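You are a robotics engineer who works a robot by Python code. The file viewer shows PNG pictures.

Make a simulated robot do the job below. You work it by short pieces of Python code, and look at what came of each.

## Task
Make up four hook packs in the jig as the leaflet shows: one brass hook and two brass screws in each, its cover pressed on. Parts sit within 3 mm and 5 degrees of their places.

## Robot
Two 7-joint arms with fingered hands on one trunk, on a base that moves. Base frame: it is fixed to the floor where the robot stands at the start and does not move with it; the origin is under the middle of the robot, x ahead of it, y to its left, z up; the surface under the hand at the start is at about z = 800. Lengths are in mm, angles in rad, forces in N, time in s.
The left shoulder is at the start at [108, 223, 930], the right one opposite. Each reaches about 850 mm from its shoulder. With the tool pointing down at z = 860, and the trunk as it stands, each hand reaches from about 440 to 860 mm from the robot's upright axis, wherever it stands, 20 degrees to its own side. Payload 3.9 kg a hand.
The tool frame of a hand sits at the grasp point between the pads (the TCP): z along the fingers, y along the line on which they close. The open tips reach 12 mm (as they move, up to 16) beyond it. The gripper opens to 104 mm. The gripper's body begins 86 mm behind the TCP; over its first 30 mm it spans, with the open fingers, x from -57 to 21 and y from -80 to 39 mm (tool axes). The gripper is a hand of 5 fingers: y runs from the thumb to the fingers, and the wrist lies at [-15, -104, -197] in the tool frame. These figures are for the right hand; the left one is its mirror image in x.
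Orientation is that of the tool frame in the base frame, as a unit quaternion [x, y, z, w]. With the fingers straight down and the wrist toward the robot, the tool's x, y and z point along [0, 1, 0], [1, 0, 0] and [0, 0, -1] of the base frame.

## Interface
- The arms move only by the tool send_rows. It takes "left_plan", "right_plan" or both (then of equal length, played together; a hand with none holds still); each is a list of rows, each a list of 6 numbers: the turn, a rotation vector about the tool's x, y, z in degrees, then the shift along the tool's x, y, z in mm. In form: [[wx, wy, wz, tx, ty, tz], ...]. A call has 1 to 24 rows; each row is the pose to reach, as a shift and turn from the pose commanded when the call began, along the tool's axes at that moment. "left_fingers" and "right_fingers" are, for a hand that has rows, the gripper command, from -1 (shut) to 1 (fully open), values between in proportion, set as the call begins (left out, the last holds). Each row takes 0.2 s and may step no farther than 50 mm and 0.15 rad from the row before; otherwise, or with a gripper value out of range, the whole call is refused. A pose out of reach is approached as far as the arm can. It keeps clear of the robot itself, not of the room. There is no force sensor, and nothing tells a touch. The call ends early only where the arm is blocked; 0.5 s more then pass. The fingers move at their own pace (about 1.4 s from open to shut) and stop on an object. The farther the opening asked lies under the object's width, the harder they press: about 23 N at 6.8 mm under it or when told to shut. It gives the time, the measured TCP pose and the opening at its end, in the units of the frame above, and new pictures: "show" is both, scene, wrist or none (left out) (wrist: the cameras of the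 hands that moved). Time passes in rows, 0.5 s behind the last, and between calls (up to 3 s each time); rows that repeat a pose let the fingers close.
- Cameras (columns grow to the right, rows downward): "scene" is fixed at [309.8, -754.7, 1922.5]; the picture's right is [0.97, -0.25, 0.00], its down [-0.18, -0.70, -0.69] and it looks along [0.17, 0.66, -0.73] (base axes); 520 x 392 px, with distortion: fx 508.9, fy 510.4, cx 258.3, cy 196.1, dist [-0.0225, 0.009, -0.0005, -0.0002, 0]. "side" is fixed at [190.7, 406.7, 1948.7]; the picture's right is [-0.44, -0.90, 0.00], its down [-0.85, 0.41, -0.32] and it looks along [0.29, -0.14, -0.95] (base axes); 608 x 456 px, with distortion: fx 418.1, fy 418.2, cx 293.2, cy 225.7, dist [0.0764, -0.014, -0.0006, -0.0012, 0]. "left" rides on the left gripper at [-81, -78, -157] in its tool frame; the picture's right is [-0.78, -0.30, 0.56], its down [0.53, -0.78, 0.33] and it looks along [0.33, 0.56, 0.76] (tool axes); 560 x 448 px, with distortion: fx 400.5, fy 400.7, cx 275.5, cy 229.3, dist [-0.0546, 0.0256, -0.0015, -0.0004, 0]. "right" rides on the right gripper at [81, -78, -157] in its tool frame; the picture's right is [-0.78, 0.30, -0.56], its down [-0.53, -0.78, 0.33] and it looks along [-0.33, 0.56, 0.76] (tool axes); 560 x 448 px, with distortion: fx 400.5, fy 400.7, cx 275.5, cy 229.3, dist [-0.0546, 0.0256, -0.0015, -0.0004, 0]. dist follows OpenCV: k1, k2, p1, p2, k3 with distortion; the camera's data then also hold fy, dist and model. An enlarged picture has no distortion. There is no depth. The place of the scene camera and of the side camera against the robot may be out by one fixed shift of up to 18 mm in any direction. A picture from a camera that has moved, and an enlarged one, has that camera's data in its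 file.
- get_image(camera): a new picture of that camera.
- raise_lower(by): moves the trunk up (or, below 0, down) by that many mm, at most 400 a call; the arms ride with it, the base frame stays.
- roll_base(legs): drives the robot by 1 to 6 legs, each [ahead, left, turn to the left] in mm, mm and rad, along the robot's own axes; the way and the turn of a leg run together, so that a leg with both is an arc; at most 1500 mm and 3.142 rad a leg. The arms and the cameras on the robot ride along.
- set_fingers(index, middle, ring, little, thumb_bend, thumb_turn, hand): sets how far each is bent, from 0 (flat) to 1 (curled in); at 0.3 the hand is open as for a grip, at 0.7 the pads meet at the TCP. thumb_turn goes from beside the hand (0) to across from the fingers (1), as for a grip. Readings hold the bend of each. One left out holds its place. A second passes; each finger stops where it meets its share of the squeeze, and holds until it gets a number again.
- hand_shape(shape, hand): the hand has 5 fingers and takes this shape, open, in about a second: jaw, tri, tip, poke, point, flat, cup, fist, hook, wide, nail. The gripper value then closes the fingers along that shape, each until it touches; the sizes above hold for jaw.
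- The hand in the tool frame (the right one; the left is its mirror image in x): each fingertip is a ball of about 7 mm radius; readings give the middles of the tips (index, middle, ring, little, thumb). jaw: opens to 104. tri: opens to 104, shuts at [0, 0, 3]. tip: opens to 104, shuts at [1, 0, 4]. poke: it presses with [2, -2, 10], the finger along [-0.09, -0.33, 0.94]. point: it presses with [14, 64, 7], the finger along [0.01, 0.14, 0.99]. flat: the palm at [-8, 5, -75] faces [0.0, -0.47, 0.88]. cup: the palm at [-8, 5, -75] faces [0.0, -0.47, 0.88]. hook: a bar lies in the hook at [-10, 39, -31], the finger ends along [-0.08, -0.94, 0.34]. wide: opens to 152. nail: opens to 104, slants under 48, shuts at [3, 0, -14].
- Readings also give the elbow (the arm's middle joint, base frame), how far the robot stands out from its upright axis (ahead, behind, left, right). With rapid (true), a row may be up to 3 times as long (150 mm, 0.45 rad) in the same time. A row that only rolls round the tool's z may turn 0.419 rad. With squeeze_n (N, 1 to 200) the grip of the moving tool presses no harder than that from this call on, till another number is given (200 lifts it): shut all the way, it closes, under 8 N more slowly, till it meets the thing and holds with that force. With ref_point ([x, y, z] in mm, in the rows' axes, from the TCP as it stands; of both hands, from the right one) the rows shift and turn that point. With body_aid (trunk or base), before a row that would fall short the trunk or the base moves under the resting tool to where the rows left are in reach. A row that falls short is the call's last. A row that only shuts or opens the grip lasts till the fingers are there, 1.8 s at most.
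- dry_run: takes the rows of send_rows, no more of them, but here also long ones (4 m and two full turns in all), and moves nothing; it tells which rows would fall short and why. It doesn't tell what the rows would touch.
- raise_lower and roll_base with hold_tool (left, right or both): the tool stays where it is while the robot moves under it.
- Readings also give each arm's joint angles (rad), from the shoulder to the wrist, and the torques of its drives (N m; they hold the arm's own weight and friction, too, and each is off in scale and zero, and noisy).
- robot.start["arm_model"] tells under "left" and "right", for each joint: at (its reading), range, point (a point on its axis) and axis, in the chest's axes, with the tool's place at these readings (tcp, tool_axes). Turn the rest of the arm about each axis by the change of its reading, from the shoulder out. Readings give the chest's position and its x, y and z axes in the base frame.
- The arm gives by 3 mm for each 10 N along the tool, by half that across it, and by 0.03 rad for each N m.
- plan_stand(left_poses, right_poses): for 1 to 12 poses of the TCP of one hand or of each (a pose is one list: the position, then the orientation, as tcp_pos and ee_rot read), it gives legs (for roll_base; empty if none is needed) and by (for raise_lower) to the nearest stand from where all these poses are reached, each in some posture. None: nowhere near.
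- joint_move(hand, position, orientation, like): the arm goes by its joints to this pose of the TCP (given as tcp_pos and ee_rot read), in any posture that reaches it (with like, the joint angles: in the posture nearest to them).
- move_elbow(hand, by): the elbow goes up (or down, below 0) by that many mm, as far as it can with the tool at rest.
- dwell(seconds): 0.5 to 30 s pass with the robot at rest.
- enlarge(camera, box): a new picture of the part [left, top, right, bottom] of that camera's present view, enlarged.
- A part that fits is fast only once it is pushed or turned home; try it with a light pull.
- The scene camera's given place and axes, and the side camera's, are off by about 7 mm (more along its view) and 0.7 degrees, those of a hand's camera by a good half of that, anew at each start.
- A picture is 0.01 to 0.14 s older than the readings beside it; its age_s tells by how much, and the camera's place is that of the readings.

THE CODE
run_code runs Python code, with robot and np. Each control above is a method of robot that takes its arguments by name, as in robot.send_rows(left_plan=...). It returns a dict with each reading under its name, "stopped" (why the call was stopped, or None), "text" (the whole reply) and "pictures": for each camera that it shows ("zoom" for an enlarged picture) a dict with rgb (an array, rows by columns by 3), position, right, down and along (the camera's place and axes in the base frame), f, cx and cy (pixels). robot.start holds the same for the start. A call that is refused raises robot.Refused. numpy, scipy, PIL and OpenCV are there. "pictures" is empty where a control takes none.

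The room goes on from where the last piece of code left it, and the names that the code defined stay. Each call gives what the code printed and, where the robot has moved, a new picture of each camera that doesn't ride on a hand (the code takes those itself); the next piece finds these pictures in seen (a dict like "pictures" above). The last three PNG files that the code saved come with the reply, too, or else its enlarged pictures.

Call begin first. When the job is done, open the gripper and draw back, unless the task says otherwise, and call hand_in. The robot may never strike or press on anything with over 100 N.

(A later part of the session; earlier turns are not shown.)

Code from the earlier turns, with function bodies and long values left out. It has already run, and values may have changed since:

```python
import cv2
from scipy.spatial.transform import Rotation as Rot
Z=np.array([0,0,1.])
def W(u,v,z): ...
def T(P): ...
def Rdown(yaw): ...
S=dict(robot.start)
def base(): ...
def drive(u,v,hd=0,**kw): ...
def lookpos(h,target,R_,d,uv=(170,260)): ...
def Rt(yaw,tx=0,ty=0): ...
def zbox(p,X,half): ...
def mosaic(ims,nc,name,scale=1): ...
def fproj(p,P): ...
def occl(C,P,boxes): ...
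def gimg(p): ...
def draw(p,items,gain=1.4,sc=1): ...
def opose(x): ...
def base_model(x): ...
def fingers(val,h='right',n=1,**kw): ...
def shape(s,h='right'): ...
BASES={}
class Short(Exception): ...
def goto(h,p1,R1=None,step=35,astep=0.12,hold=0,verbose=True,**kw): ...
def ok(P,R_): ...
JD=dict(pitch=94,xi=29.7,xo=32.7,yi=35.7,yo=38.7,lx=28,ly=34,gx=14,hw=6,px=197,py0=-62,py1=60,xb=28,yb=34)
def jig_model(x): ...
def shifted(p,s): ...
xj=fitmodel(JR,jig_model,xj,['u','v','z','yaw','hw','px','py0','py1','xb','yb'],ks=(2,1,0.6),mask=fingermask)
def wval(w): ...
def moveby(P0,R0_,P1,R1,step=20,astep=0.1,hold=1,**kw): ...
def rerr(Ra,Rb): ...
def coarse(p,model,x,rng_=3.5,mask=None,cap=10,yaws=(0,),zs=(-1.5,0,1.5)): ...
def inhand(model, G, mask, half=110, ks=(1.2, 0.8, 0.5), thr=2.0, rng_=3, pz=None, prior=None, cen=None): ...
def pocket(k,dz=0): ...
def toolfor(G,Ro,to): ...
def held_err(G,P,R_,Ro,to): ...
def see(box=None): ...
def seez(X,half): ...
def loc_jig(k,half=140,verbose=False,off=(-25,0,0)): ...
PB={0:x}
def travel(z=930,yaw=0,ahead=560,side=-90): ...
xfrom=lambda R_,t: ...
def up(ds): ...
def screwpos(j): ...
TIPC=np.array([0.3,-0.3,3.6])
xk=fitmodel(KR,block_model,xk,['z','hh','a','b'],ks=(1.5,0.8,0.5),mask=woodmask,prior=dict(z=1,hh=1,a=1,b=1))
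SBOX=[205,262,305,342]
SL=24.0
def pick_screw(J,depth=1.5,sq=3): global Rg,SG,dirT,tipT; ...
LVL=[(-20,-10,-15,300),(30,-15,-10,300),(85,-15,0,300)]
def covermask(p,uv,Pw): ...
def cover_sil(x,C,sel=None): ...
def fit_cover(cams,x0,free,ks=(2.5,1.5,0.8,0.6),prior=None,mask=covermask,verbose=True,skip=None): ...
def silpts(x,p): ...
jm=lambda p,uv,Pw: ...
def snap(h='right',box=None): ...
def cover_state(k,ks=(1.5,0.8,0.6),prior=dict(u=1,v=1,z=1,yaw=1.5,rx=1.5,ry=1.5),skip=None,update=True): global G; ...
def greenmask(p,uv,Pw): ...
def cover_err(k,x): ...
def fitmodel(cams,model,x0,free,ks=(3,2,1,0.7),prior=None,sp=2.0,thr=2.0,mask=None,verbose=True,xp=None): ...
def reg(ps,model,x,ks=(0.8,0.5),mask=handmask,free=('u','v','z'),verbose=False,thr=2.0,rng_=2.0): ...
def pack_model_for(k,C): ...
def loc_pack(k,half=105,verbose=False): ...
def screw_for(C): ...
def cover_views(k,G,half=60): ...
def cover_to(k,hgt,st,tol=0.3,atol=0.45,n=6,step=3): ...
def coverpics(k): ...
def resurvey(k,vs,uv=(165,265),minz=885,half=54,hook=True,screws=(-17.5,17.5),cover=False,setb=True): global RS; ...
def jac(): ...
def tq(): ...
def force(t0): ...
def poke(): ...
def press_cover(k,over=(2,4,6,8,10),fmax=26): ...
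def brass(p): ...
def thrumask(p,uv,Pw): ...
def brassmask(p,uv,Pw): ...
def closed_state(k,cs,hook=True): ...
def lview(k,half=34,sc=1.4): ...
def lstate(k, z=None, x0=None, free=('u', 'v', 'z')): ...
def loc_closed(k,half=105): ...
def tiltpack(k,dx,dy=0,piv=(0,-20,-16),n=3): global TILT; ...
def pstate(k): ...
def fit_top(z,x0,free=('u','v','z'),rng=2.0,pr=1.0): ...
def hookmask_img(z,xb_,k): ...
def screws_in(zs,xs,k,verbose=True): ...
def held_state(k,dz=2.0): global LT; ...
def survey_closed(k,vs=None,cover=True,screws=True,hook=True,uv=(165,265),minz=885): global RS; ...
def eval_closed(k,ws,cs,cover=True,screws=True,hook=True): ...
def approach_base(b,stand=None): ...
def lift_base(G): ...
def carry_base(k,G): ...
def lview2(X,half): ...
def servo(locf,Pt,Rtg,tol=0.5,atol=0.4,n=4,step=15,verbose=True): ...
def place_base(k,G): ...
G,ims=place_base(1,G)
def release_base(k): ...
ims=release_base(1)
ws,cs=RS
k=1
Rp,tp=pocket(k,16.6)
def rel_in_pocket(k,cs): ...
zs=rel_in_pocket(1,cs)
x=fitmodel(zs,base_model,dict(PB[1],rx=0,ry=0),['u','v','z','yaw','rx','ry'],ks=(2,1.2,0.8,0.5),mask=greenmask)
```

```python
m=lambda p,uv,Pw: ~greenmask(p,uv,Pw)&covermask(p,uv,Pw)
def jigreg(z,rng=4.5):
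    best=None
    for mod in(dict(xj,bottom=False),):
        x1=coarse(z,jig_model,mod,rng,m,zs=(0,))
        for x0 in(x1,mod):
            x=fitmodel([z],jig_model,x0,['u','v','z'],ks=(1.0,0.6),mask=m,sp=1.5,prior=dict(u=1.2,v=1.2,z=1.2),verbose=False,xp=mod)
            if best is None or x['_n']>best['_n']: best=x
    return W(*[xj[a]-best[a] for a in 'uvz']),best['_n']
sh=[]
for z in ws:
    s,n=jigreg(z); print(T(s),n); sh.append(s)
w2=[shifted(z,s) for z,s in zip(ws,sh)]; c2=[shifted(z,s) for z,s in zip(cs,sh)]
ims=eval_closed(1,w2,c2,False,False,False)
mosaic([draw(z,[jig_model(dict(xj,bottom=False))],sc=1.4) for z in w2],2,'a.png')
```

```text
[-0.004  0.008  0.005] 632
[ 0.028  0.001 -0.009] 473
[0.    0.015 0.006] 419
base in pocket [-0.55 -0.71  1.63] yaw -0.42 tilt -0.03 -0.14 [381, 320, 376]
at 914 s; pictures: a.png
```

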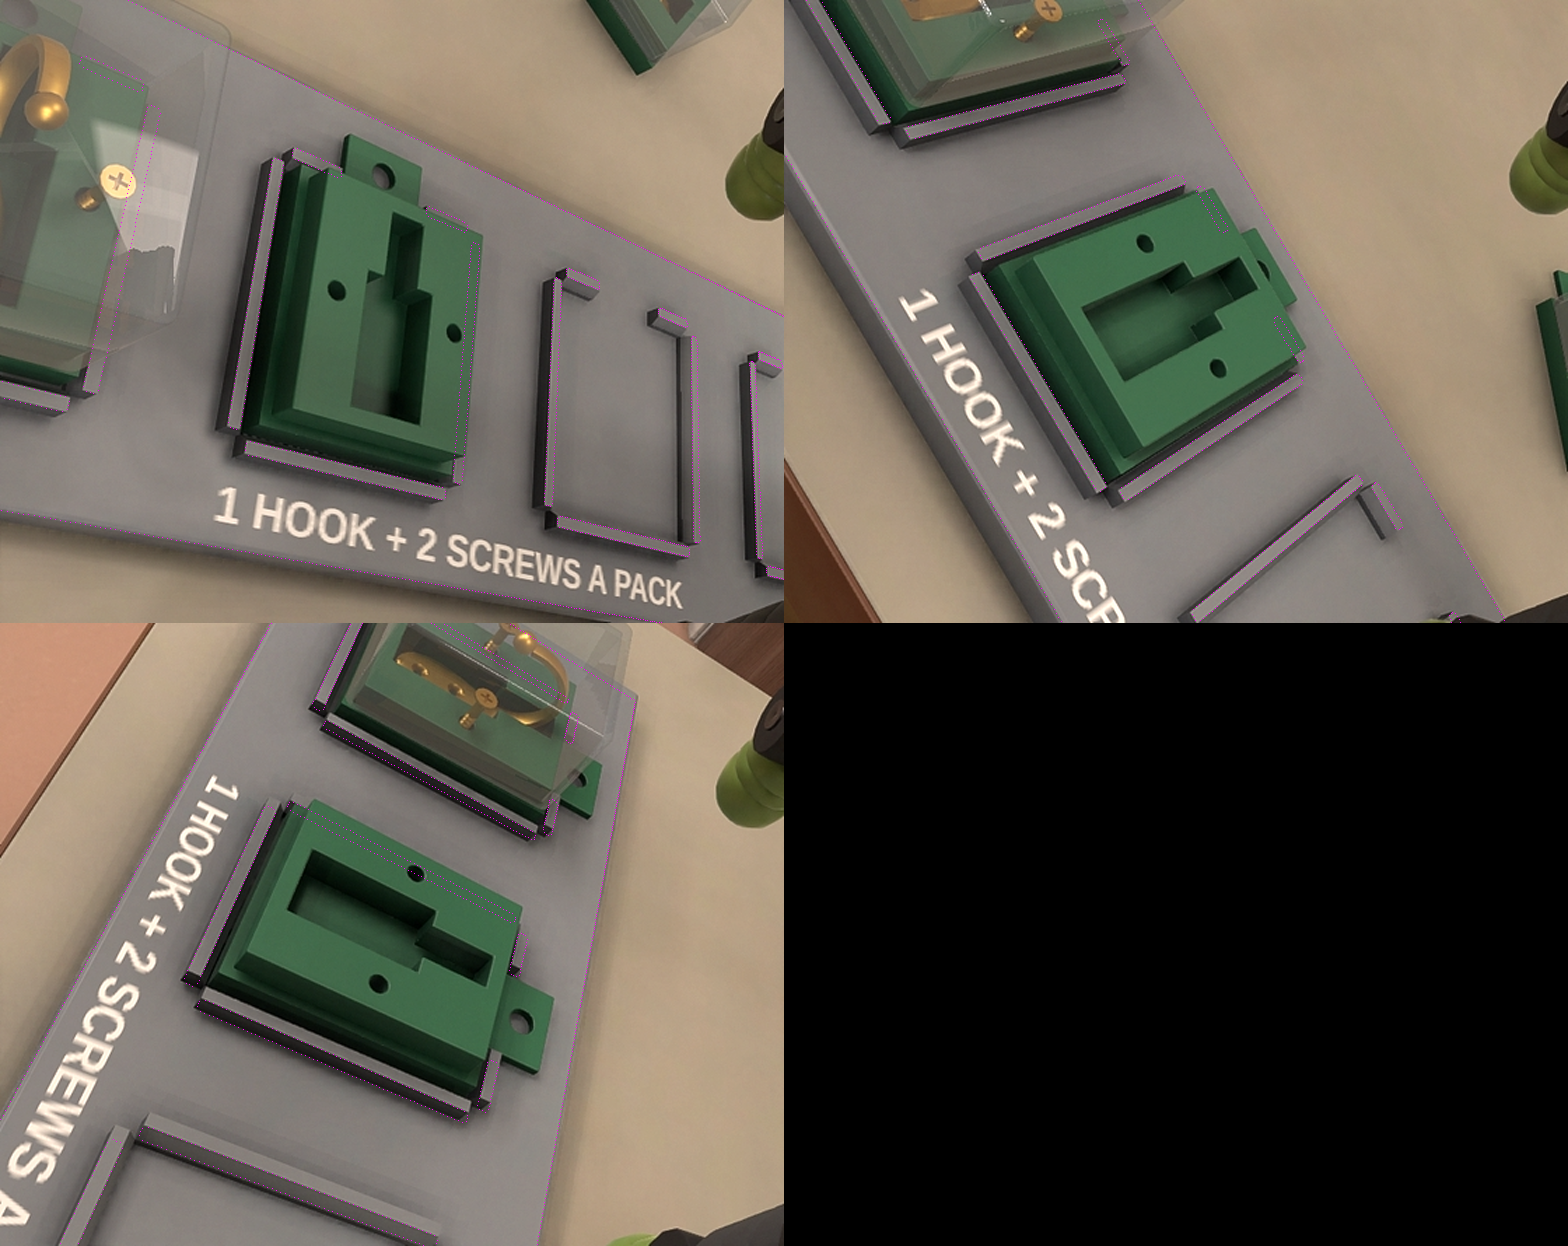

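```python
jm_=lambda p,uv,Pw: ~greenmask(p,uv,Pw)&covermask(p,uv,Pw)
def jigreg(z,rng=4.0,verbose=False):
    d=dict(JD);d.update(xj); Rj,tj=opose(xj); Pc=[];N=[]
    xm=(d['xi']+d['xo'])/2; ym=(d['yi']+d['yo'])/2
    for k in range(4):
        c=(k-1.5)*d['pitch']
        for y in np.arange(-31,31.1,2):
            for sg in(-1,1): Pc.append((c+sg*xm,y,d['hw']));N.append((1,0,0))
        for x in np.arange(-25,25.1,1.5):
            Pc.append((c+x,-ym,d['hw']));N.append((0,1,0))
            if abs(x)>15: Pc.append((c+x,ym,d['hw']));N.append((0,1,0))
    Pc=np.array(Pc)@Rj.T+tj;N=np.array(N)@Rj.T; uv=fproj(z,Pc); H,Wd=z['rgb'].shape[:2]; C=np.array(z['position'])
    boxes=[]
    for k in PB:
        c=(k-1.5)*d['pitch']; boxes.append(((c-27,-33,0),(c+27,33,8.6))); boxes.append(((c-24,-30,0),(c+24,30,16.6)))
        if k in COVERED: boxes.append(((c-27,-33,0),(c+27,33,47)))
    vis=(uv[:,0]>8)&(uv[:,0]<Wd-8)&(uv[:,1]>8)&(uv[:,1]<H-8); vis&=covermask(z,uv,Pc)&occl(Rj.T@(C-tj),(Pc-tj)@Rj,boxes)
    Pc,N=Pc[vis],N[vis]; g=gimg(z).mean(2); dep=np.mean((Pc-C)@z['along']); kk=rng*z['f']/dep; o=np.arange(-kk,kk+.01,0.5); OX,OY=np.meshgrid(o,o)
    def sm(off):
        uv=fproj(z,Pc+N*off); return cv2.remap(g,(uv[None,:,0]+OX.ravel()[:,None]).astype(np.float32),(uv[None,:,1]+OY.ravel()[:,None]).astype(np.float32),cv2.INTER_LINEAR,borderMode=cv2.BORDER_REPLICATE)
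    s=(np.clip(sm(1.0)-sm(2.1),-12,12)+np.clip(sm(-1.0)-sm(-2.1),-12,12)-np.minimum(abs(sm(1.0)-sm(-1.0)),24)).mean(1); i=s.argmax()
    dd=T((np.array(z['right'])*OX.ravel()[i]+np.array(z['down'])*OY.ravel()[i])*dep/z['f']); mod=dict(xj,bottom=False,extra=boxes); x0=dict(mod,u=xj['u']+dd[0],v=xj['v']+dd[1],z=xj['z']+dd[2])
    x=fitmodel([z],jig_model,x0,['u','v','z'],ks=(0.7,0.5),mask=covermask,sp=1.5,prior=dict(u=1,v=1,z=1),verbose=False)
    s_=W(*[xj[a]-x[a] for a in 'uvz'])
    if verbose: print('jigreg',T(s_).round(2),'score %.1f'%s[i],x['_n'])
    return s_
COVERED={0}
sh=[jigreg(z,verbose=True) for z in ws]
w2=[shifted(z,s) for z,s in zip(ws,sh)]; c2=[shifted(z,s) for z,s in zip(cs,sh)]
ims=eval_closed(1,w2,c2,False,False,False)
mosaic([draw(z,[jig_model(dict(xj,bottom=False))],sc=1.4) for z in w2],2,'a.png')
```

```text
jigreg [-0.07  0.2   0.13] score 14.4 672
jigreg [ 0.22 -0.    0.01] score 19.4 525
jigreg [ 0.05 -3.01 -0.22] score 19.0 576
base in pocket [0.24 0.15 0.06] yaw -0.42 tilt -0.03 -0.14 [381, 320, 374]
at 914 s; pictures: a.png
```

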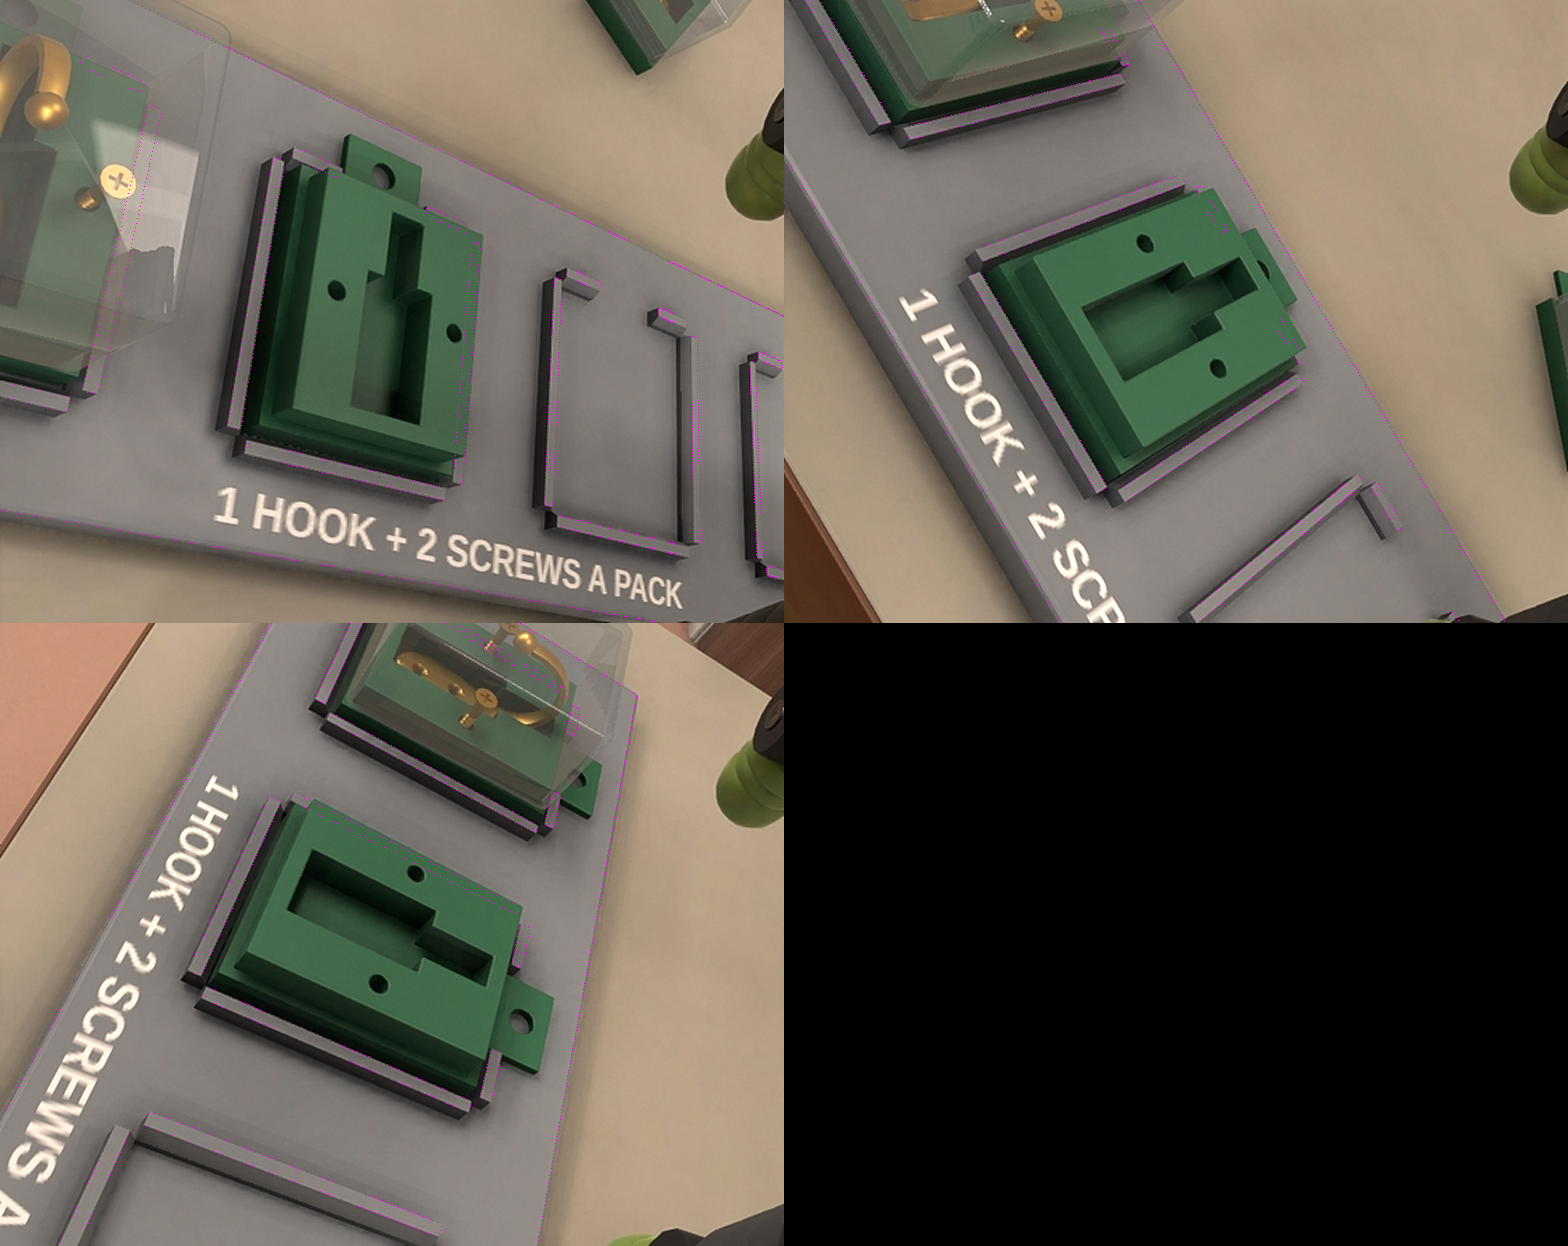

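```python
def survey_closed(k,vs=None,cover=True,screws=True,hook=True,uv=(165,265),minz=895):
    global RS
    Rb,tb=opose(PB[k]); ws=[]; cs=[]
    for a in vs or LVL:
        R_=Rt(*a[:3]);P=lookpos('right',tb+Z*6,R_,a[3],uv)
        if P[2]<minz or not ok(P,R_): print('skip',a,T(P));continue
        goto('right',P,R_,hold=2,verbose=False); p,z=seez(tb,100*300/a[3]); c=see(zbox(p,tb+Z*6,54*300/a[3]))
        s=jigreg(z); ws.append(shifted(z,s)); cs.append(shifted(c,s))
    RS=(ws,cs); return eval_closed(k,ws,cs,cover,screws,hook)
def loc_jig(k,half=140,verbose=False,off=(-25,0,0)):
    Rp,tp=pocket(k); p,z=seez(tp+Rp@np.array(off),half); s=jigreg(z,3.0,verbose)
    if np.linalg.norm(s)>2.2: print('  large jig shift',T(s))
    return p,shifted(z,s),p['tool'][0]+s,p['tool'][1],s
for a in LVL: print(T(lookpos('right',opose(PB[1])[1]+Z*6,Rt(*a[:3]),a[3],(165,265))))
G,ims=approach_base(BASES['B3'],stand=(50,-135)); print(G); mosaic(ims,2,'a.png')
```

```text
[458.187 453.253 942.84 ]
[463.753 390.819 936.627]
[541.527 367.606 932.419]
base [  52.683 -132.989    0.277]
first shift [ 0.762 -0.3   -0.312]
servo it 0 err [ 0.292  0.61  -0.475] [ 0.099  0.064 -0.119] shift [ 0.202 -0.152  0.111]
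servo it 2 err [ 0.165  0.228 -0.272] [ 0.063  0.126 -0.09 ] shift [1.035 0.762 0.579]
(array([[-1.   ,  0.002,  0.001],
       [ 0.002,  1.   , -0.002],
       [-0.001, -0.002, -1.   ]]), array([-0.227, -0.166,  0.528]))
at 926 s; pictures: scene, side, a.png
```

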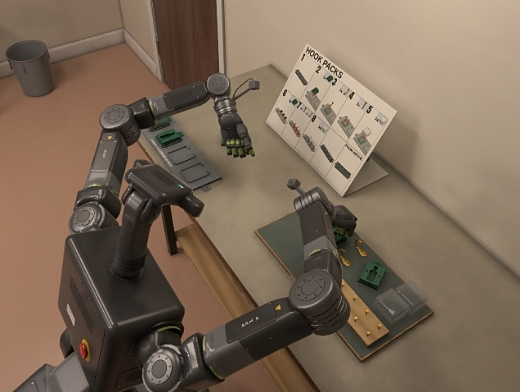

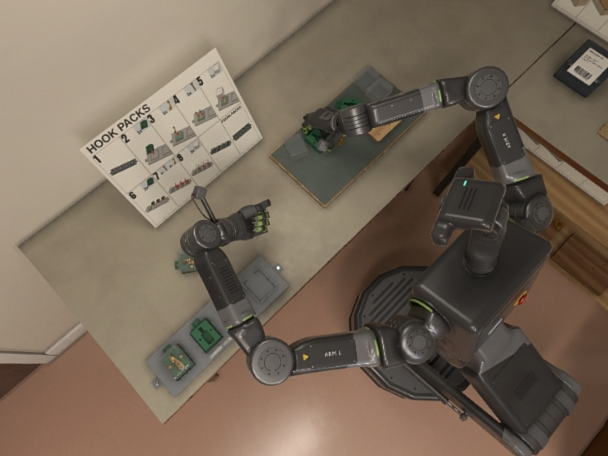

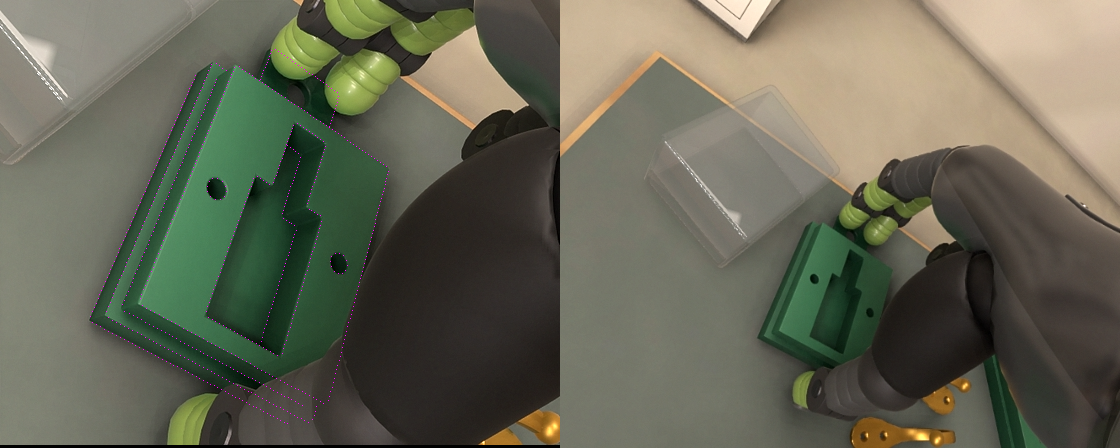

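```python
G,ims=lift_base(G)
assert np.linalg.norm(G[1])<4
def carry_base(k,G):
    Rp,tp=pocket(k,16.6); b_=base(); goto('right',W(b_[0]+555,b_[1]-55,930),Rdown(0),step=25,verbose=False)
    drive(-38,T(tp)[1]+45)
    Pt,Rg=toolfor(G,Rp,tp+Z*55); goto('right',Pt,Rg,step=20,hold=1,verbose=False)
    G,p,z,x=inhand(base_model,G,greenmask)
    p,z=seez(tp+Rp@[-25,0,-16],140); s=jigreg(z,5,True)
    Pt,Rg=toolfor(G,Rp,tp+Z*22); moveby(p['tool'][0]+s,p['tool'][1],Pt,Rg,step=12)
    Pt,Rg=toolfor(G,Rp,tp+Z*10); p,z,P,R_,s=servo(lambda:loc_jig(k),Pt,Rg,step=6,n=3,tol=0.5)
    print('held',held_err(G,P,R_,Rp,tp))
    return G,[draw(z,[jig_model(dict(xj,bottom=False)),base_model(xfrom(R_@G[0],P+R_@G[1]))]),draw(lview2(tp,60),[])]
G,im2=carry_base(2,G); mosaic(ims+im2,2,'a.png')
```

```text
55.9 [[7.9, 34.5, 4.0], [-9.1, 34.4, 3.9], [-25.2, -3.9, -63.4], [-37.2, -5.8, -70.1], [0.1, -35.6, 3.0]]
fit n 307 inl 286 med 0.062 {'u': 716.46, 'v': -179.27, 'z': 927.28, 'yaw': 0.67, 'rx': 0.1, 'ry': -0.14}
in hand t [-0.57   0.595  2.284] change [-0.343  0.761  1.756] [ 0.052 -0.256 -0.065]
base [-39.933 382.249   0.449]
fit n 310 inl 294 med 0.059 {'u': 514.51, 'v': 344.44, 'z': 881.09, 'yaw': 0.27, 'rx': 0.1, 'ry': 2.2}
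in hand t [-0.752  0.737  2.623] change [-0.182  0.143  0.339] [-0.037  2.421 -0.074]
jigreg [ 0.24 -0.8  -0.12] score 14.4 674
servo it 1 err [ 0.134 -0.365 -0.368] [ 0.274 -0.019  0.438] shift [ 0.184 -0.792  0.219]
held (array([0.347, 0.139, 9.628]), array([0.021, 0.274, 0.438]))
at 938 s; pictures: scene, side, a.png
```

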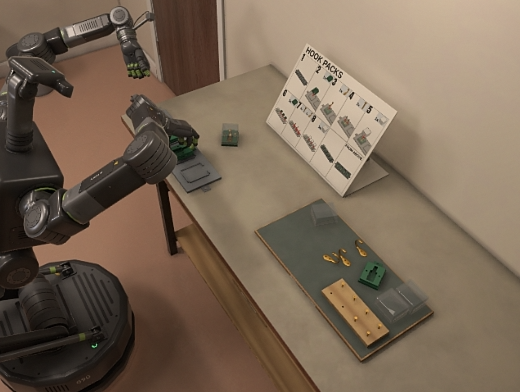

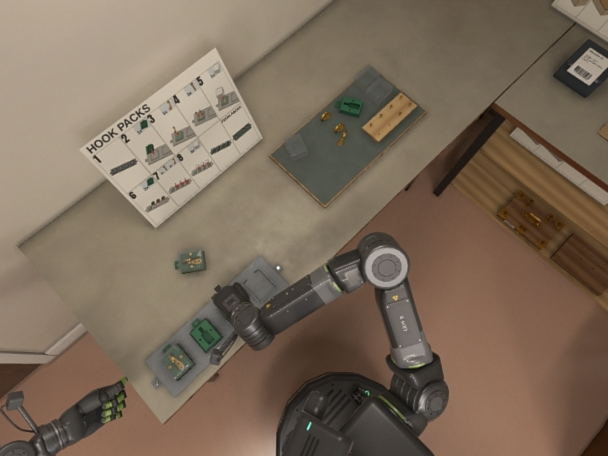

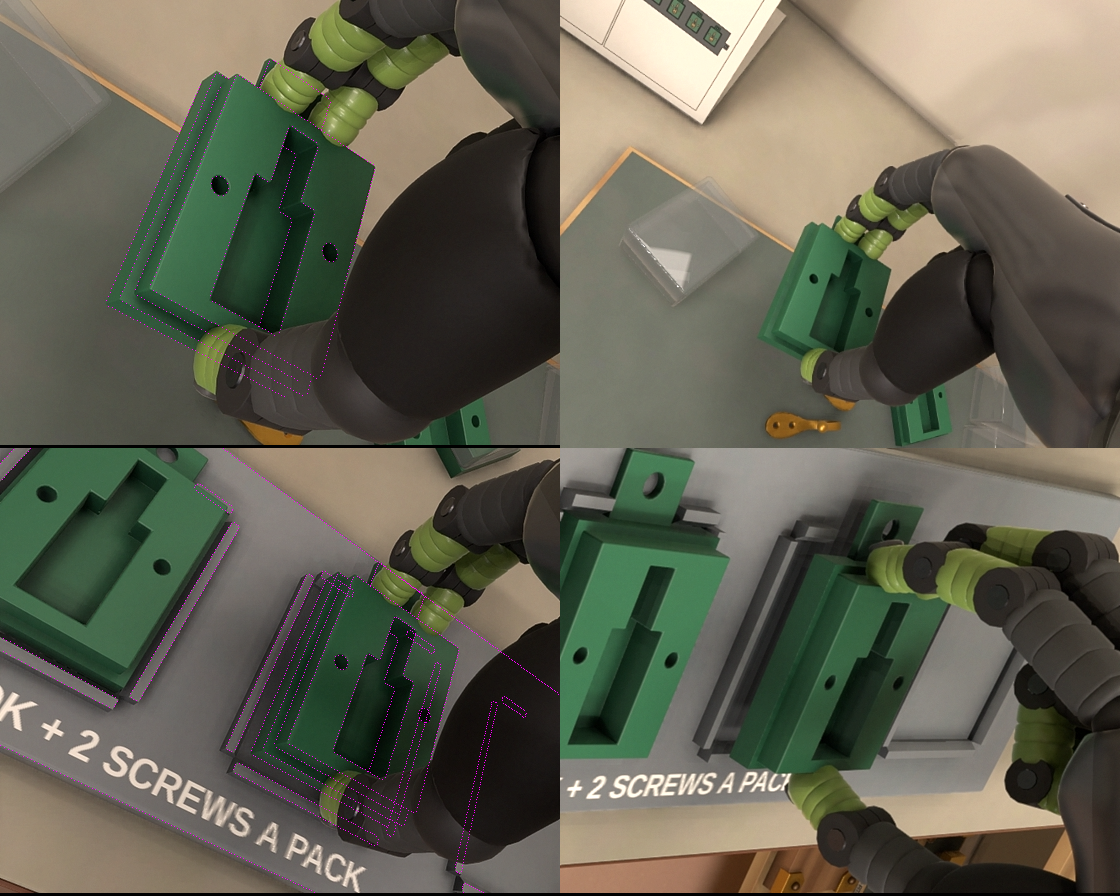

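```python
G,im1=place_base(2,G)
Rp,tp=pocket(2,16.6); p,z,P,R_,s=loc_jig(2); e,er=held_err(G,P,R_,Rp,tp); print(e,er)
assert e[2]<1.6 and abs(er).max()<1.5
ims=release_base(2); print(PB[2]); mosaic(im1+ims,3,'a.png')
```

```text
fit n 280 inl 263 med 0.058 {'u': 514.8, 'v': 344.4, 'z': 835.68, 'yaw': 0.81, 'rx': -0.11, 'ry': 0.5}
in hand t [-0.594  0.605  2.342] change [ 0.158 -0.132 -0.281] [0.131 0.223 0.005]
servo it 2 err [-0.358  0.305 -0.397] [-0.181  0.02  -0.099] shift [ 0.143 -0.028  0.492]
servo it 1 err [ 0.414 -0.467  0.872] [-0.236  0.058 -0.074] shift [-0.807 -0.102  0.572]
held [0.48  0.407 3.874] [-0.06  -0.235 -0.074]
down (array([-0.077, -0.116, -0.241]), array([ 0.116, -0.197, -0.134])) F [1.005 2.737 1.867]
fit n 311 inl 283 med 0.097 {'u': 514.41, 'v': 344.61, 'z': 826.88, 'yaw': 0.28, 'rx': -0.15, 'ry': 0.49}
in hand t [ 0.178 -0.147  0.759] change [ 0.772 -0.752 -1.583] [ 0.264  0.688 -0.041]
refit (array([-0.923, -0.867,  1.305]), array([-0.147,  0.492, -0.103]))
[-0.918 -0.86   1.285] [-0.147  0.492 -0.103]
base in pocket [-0.22 -0.15  0.05] yaw 0.03 tilt -0.06 -0.16 [381, 328, 373]
{'u': np.float64(514.8258622453884), 'v': np.float64(344.01037940991614), 'z': np.float64(825.9944310886116), 'yaw': 0.41146018423661185}
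at 952 s; pictures: scene, side, a.png
```

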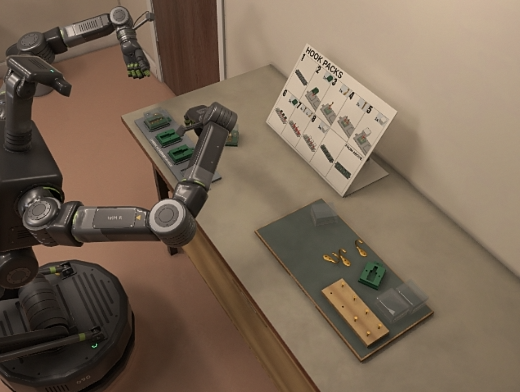

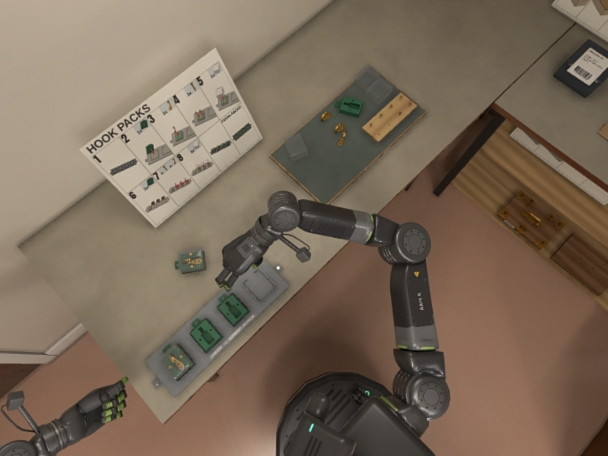

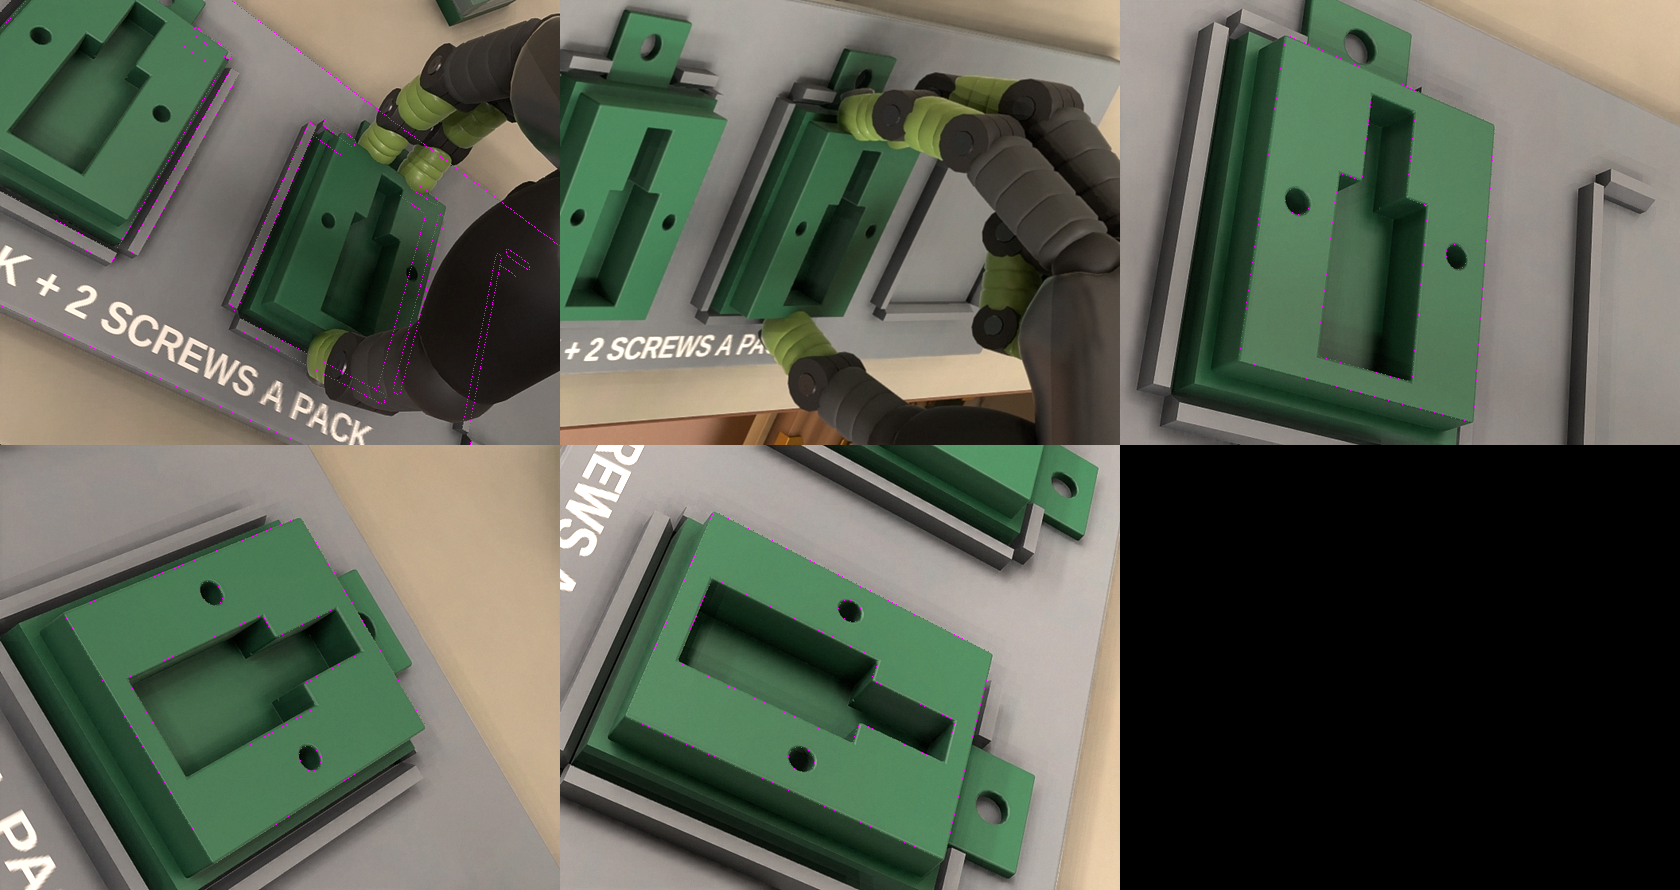

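```python
G,ims=approach_base(BASES['B4'],stand=(50,-305)); print(G); mosaic(ims,2,'a.png')
```

```text
base [  48.19  -307.649    0.335]
first shift [ 0.282 -0.13   1.035]
servo it 1 err [0.323 0.588 0.212] [-0.19  -0.068 -0.046] shift [-0.295 -0.497 -0.591]
servo it 1 err [-0.096 -0.214  0.661] [-0.274 -0.014 -0.076] shift [-0.145 -0.085 -0.125]
(array([[-1.   ,  0.001, -0.004],
       [ 0.001,  1.   , -0.002],
       [ 0.004, -0.002, -1.   ]]), array([0.148, 0.19 , 1.46 ]))
at 965 s; pictures: scene, side, a.png
```

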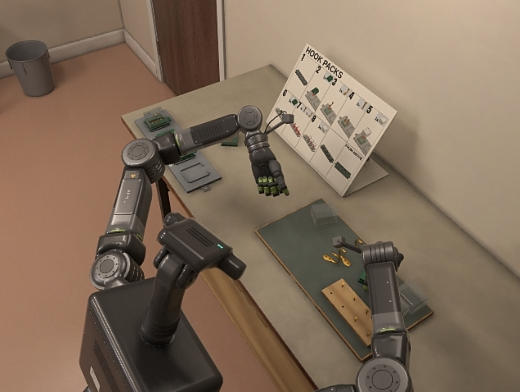

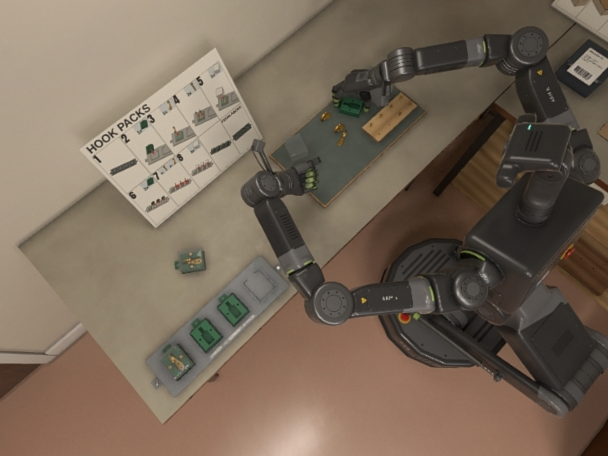

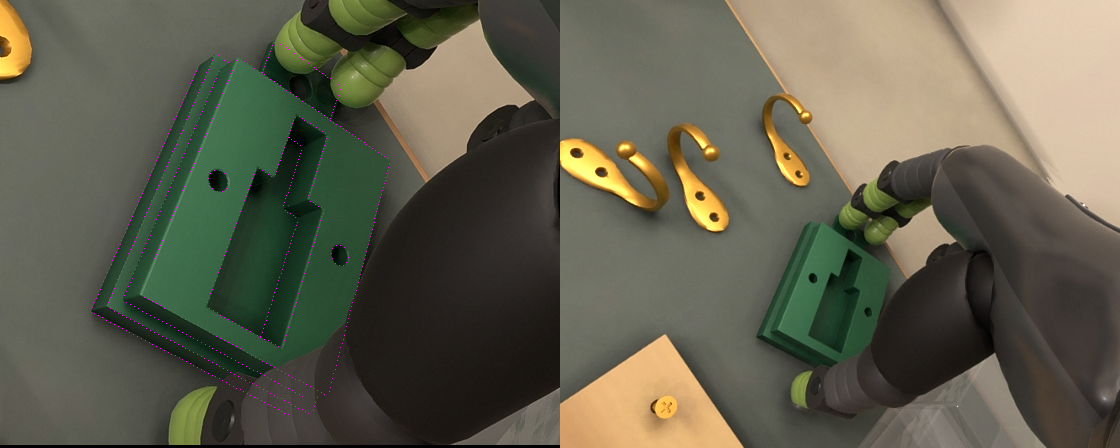

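```python
up((-0.5,-1,-1)); G=(G[0],G[1]-[0,0,1]); G,ims=lift_base(G)
assert np.linalg.norm(G[1])<4
G,im2=carry_base(3,G); mosaic(ims+im2,2,'a.png')
```

```text
58.4 [[9.3, 34.3, 3.8], [-8.4, 34.4, 4.2], [-25.0, -6.4, -60.1], [-35.6, -6.8, -65.9], [0.2, -38.5, 3.4]]
fit n 291 inl 268 med 0.076 {'u': 728.58, 'v': -337.83, 'z': 926.14, 'yaw': 28.04, 'rx': -0.67, 'ry': 1.54}
in hand t [-0.637 -1.325  2.053] change [-0.785 -1.515  1.594] [0.73  1.473 0.664]
base [-36.556 299.768   0.621]
fit n 314 inl 295 med 0.066 {'u': 514.61, 'v': 251.23, 'z': 881.78, 'yaw': 0.88, 'rx': -0.06, 'ry': 0.13}
in hand t [-0.729 -1.201  2.163] change [-0.092  0.125  0.11 ] [-0.097  0.167 -0.274]
jigreg [-0.01 -1.07 -0.21] score 13.9 487
servo it 2 err [ 0.254 -0.26   0.126] [ 0.105  0.094 -0.002] shift [0.119 0.112 0.157]
held (array([ 0.257,  0.249, 10.127]), array([-0.093,  0.106, -0.002]))
at 979 s; pictures: scene, side, a.png
```

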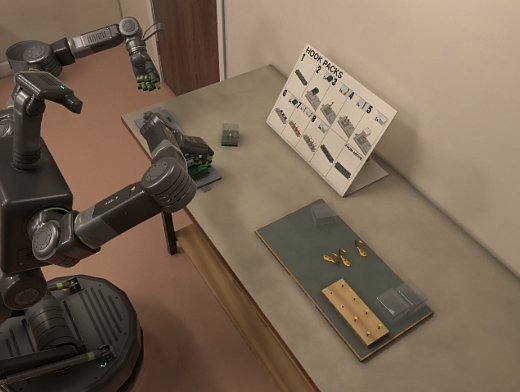

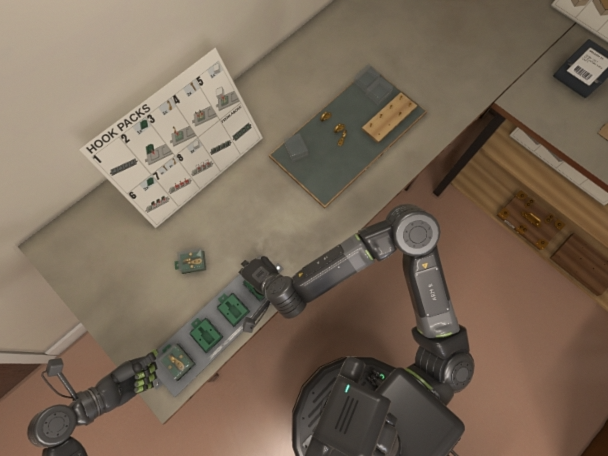

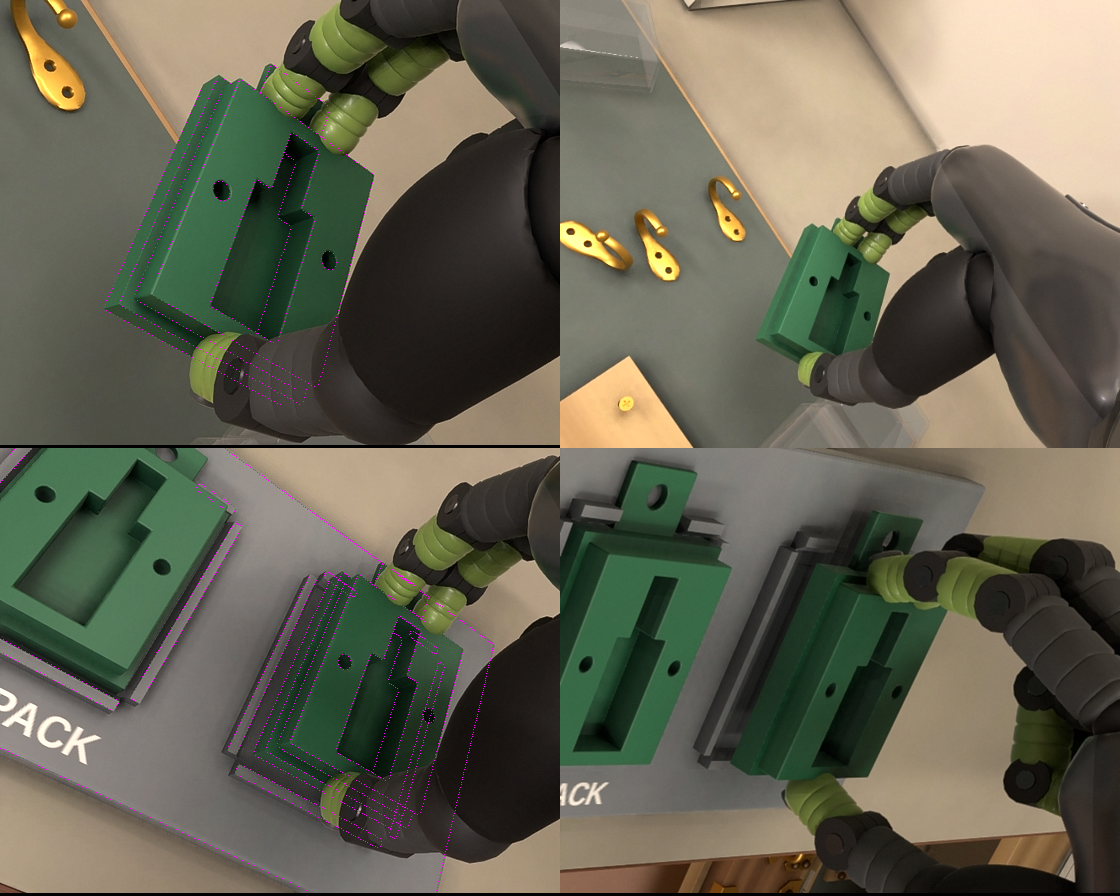

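```python
G,im1=place_base(3,G)
Rp,tp=pocket(3,16.6); p,z,P,R_,s=loc_jig(3); e,er=held_err(G,P,R_,Rp,tp); print(e,er)
assert e[2]<1.8 and abs(er).max()<1.5
ims=release_base(3); print(PB[3]); mosaic(im1+ims,3,'a.png')
```

```text
fit n 280 inl 262 med 0.055 {'u': 515.72, 'v': 249.49, 'z': 836.08, 'yaw': 0.44, 'rx': -0.05, 'ry': 0.16}
in hand t [-0.678 -1.206  2.049] change [ 0.051 -0.006 -0.114] [-0.044  0.054 -0.06 ]
servo it 2 err [-0.382 -0.247  0.29 ] [0.096 0.065 0.106] shift [ 0.278 -0.137 -0.736]
servo it 1 err [-0.175  0.369  0.528] [ 0.122  0.103 -0.006] shift [ 0.144 -0.115  1.163]
held [-0.375 -0.176  3.528] [-0.103  0.123 -0.006]
down (array([-0.037,  0.539, -0.109]), array([0.14 , 0.161, 0.009])) F [-0.792 -1.703  2.745]
fit n 284 inl 230 med 0.066 {'u': 517.34, 'v': 250.33, 'z': 826.56, 'yaw': 0.12, 'rx': -0.14, 'ry': -0.13}
in hand t [-0.339 -1.158  1.492] change [ 0.339  0.048 -0.558] [ 0.294 -0.289  0.259]
refit (array([-0.394,  0.58 ,  0.439]), array([-0.144, -0.127, -0.262]))
[-0.392  0.596  0.424] [-0.144 -0.127 -0.262]
base in pocket [-0.37  0.47  0.01] yaw -0.36 tilt -0.02 -0.08 [360, 326, 354]
{'u': np.float64(516.067235201634), 'v': np.float64(250.1736368091331), 'z': np.float64(825.9944310886116), 'yaw': 0.0198428270188893}
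at 993 s; pictures: scene, side, a.png
```

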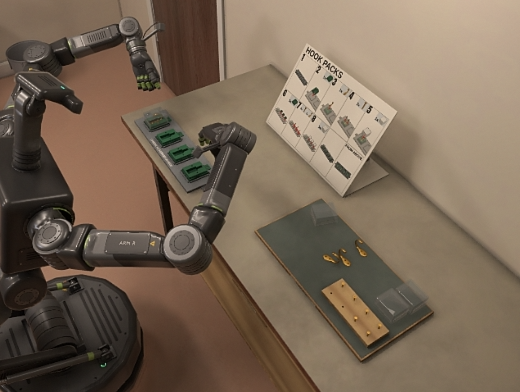

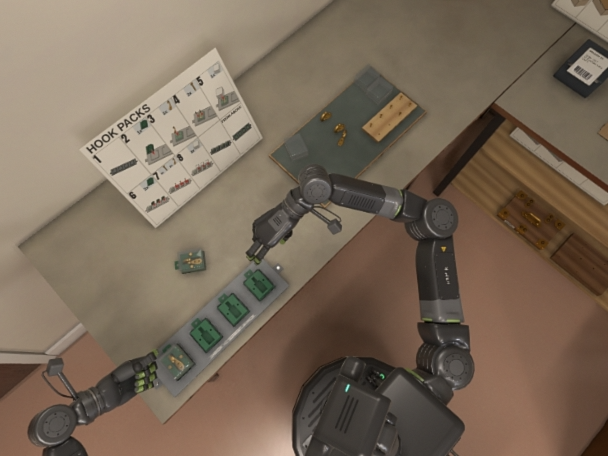

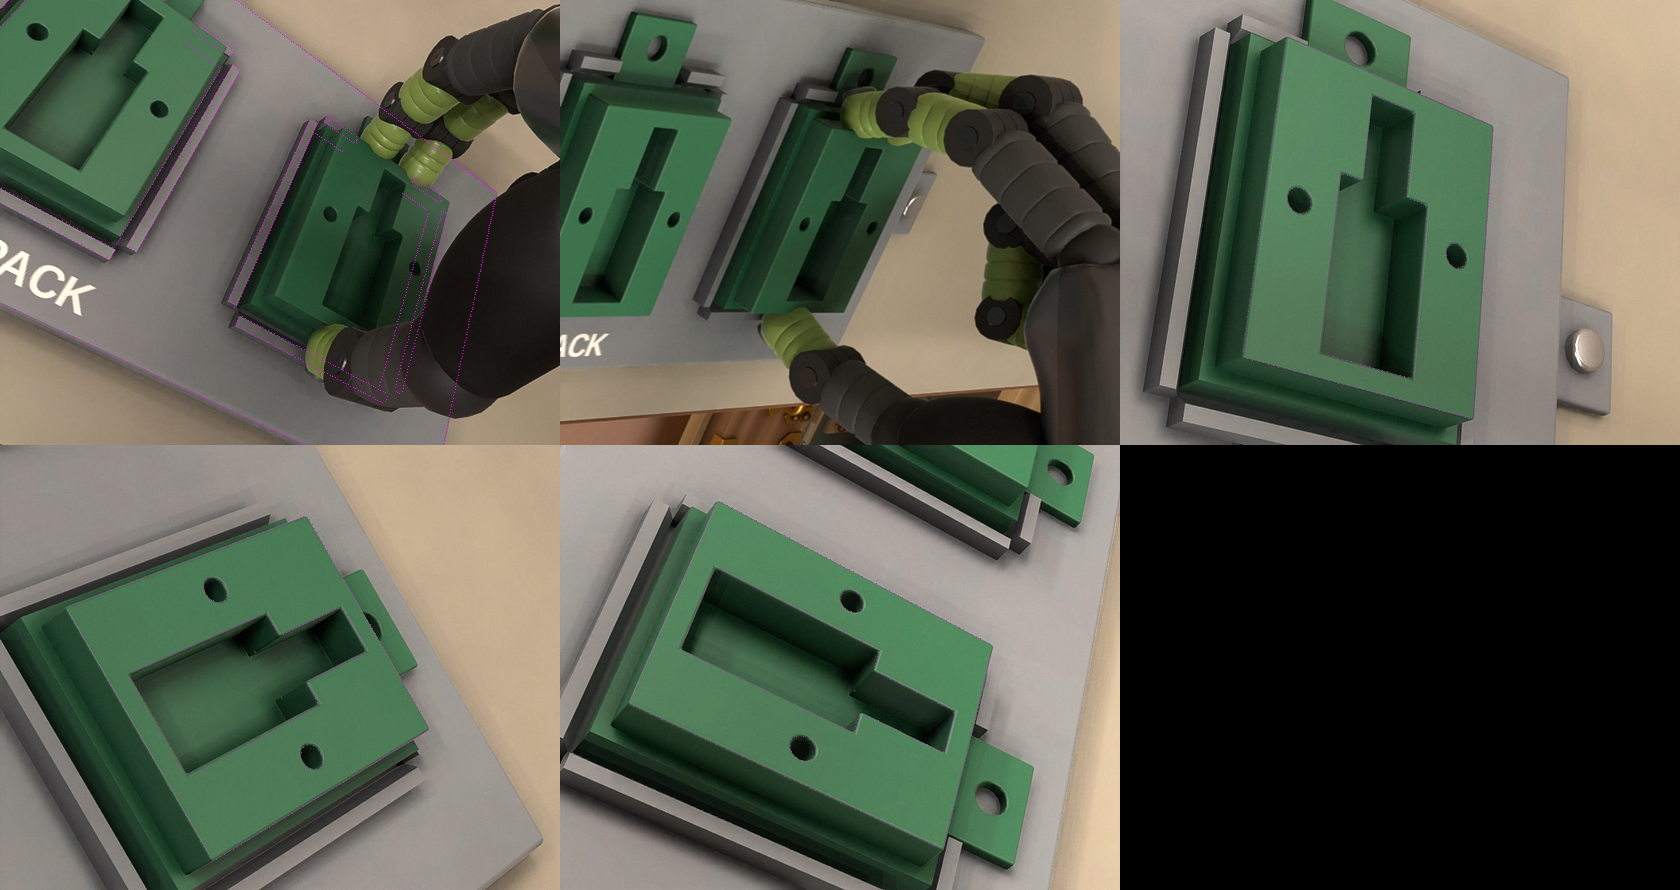

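```python
print(xk['screws'],[T(screwpos(j)).round(1) for j in xk['screws']],TIPC,SL,SBOX)
def fetch_screw(J):
    travel(z=935,side=-55); t=T(screwpos(J)); drive(45,t[1]+45)
    if S['right_shape']!='tip': shape('tip')
    fingers(wval(16),n=2,squeeze_n=3)
    return pick_screw(J)
ims=fetch_screw(0); mosaic(ims,3,'a.png')
```

```text
[0, 2, 4, 5, 6, 7] [array([ 638.2, -325.7,  839.6]), array([ 638.6, -371.6,  839.6]), array([ 639.1, -417.5,  839.6]), array([ 603.2, -417.9,  839.6]), array([ 639.6, -463.5,  839.6]), array([ 603.6, -463.9,  839.6])] [ 0.3 -0.3  3.6] 24.0 [205, 262, 305, 342]
base [  39.191 -284.537    0.564]
servo it 1 err [ 0.332 -0.401  0.741] [0.009 0.185 0.05 ] shift [-0.417 -0.342  0.992]
servo it 1 err [0.361 0.237 0.287] [-0.121  0.096 -0.007] shift [ 0.561 -0.249  0.699]
(array([ 0.365, -0.659,  2.446]), array([0.176, 0.002, 0.984])) [0.4, 7.3, 4.4] [-0.3, -9.1, 2.8]
[0.4, 7.3, 4.4] [-0.3, -9.1, 2.8]
at 1011 s; pictures: scene, side, a.png
```

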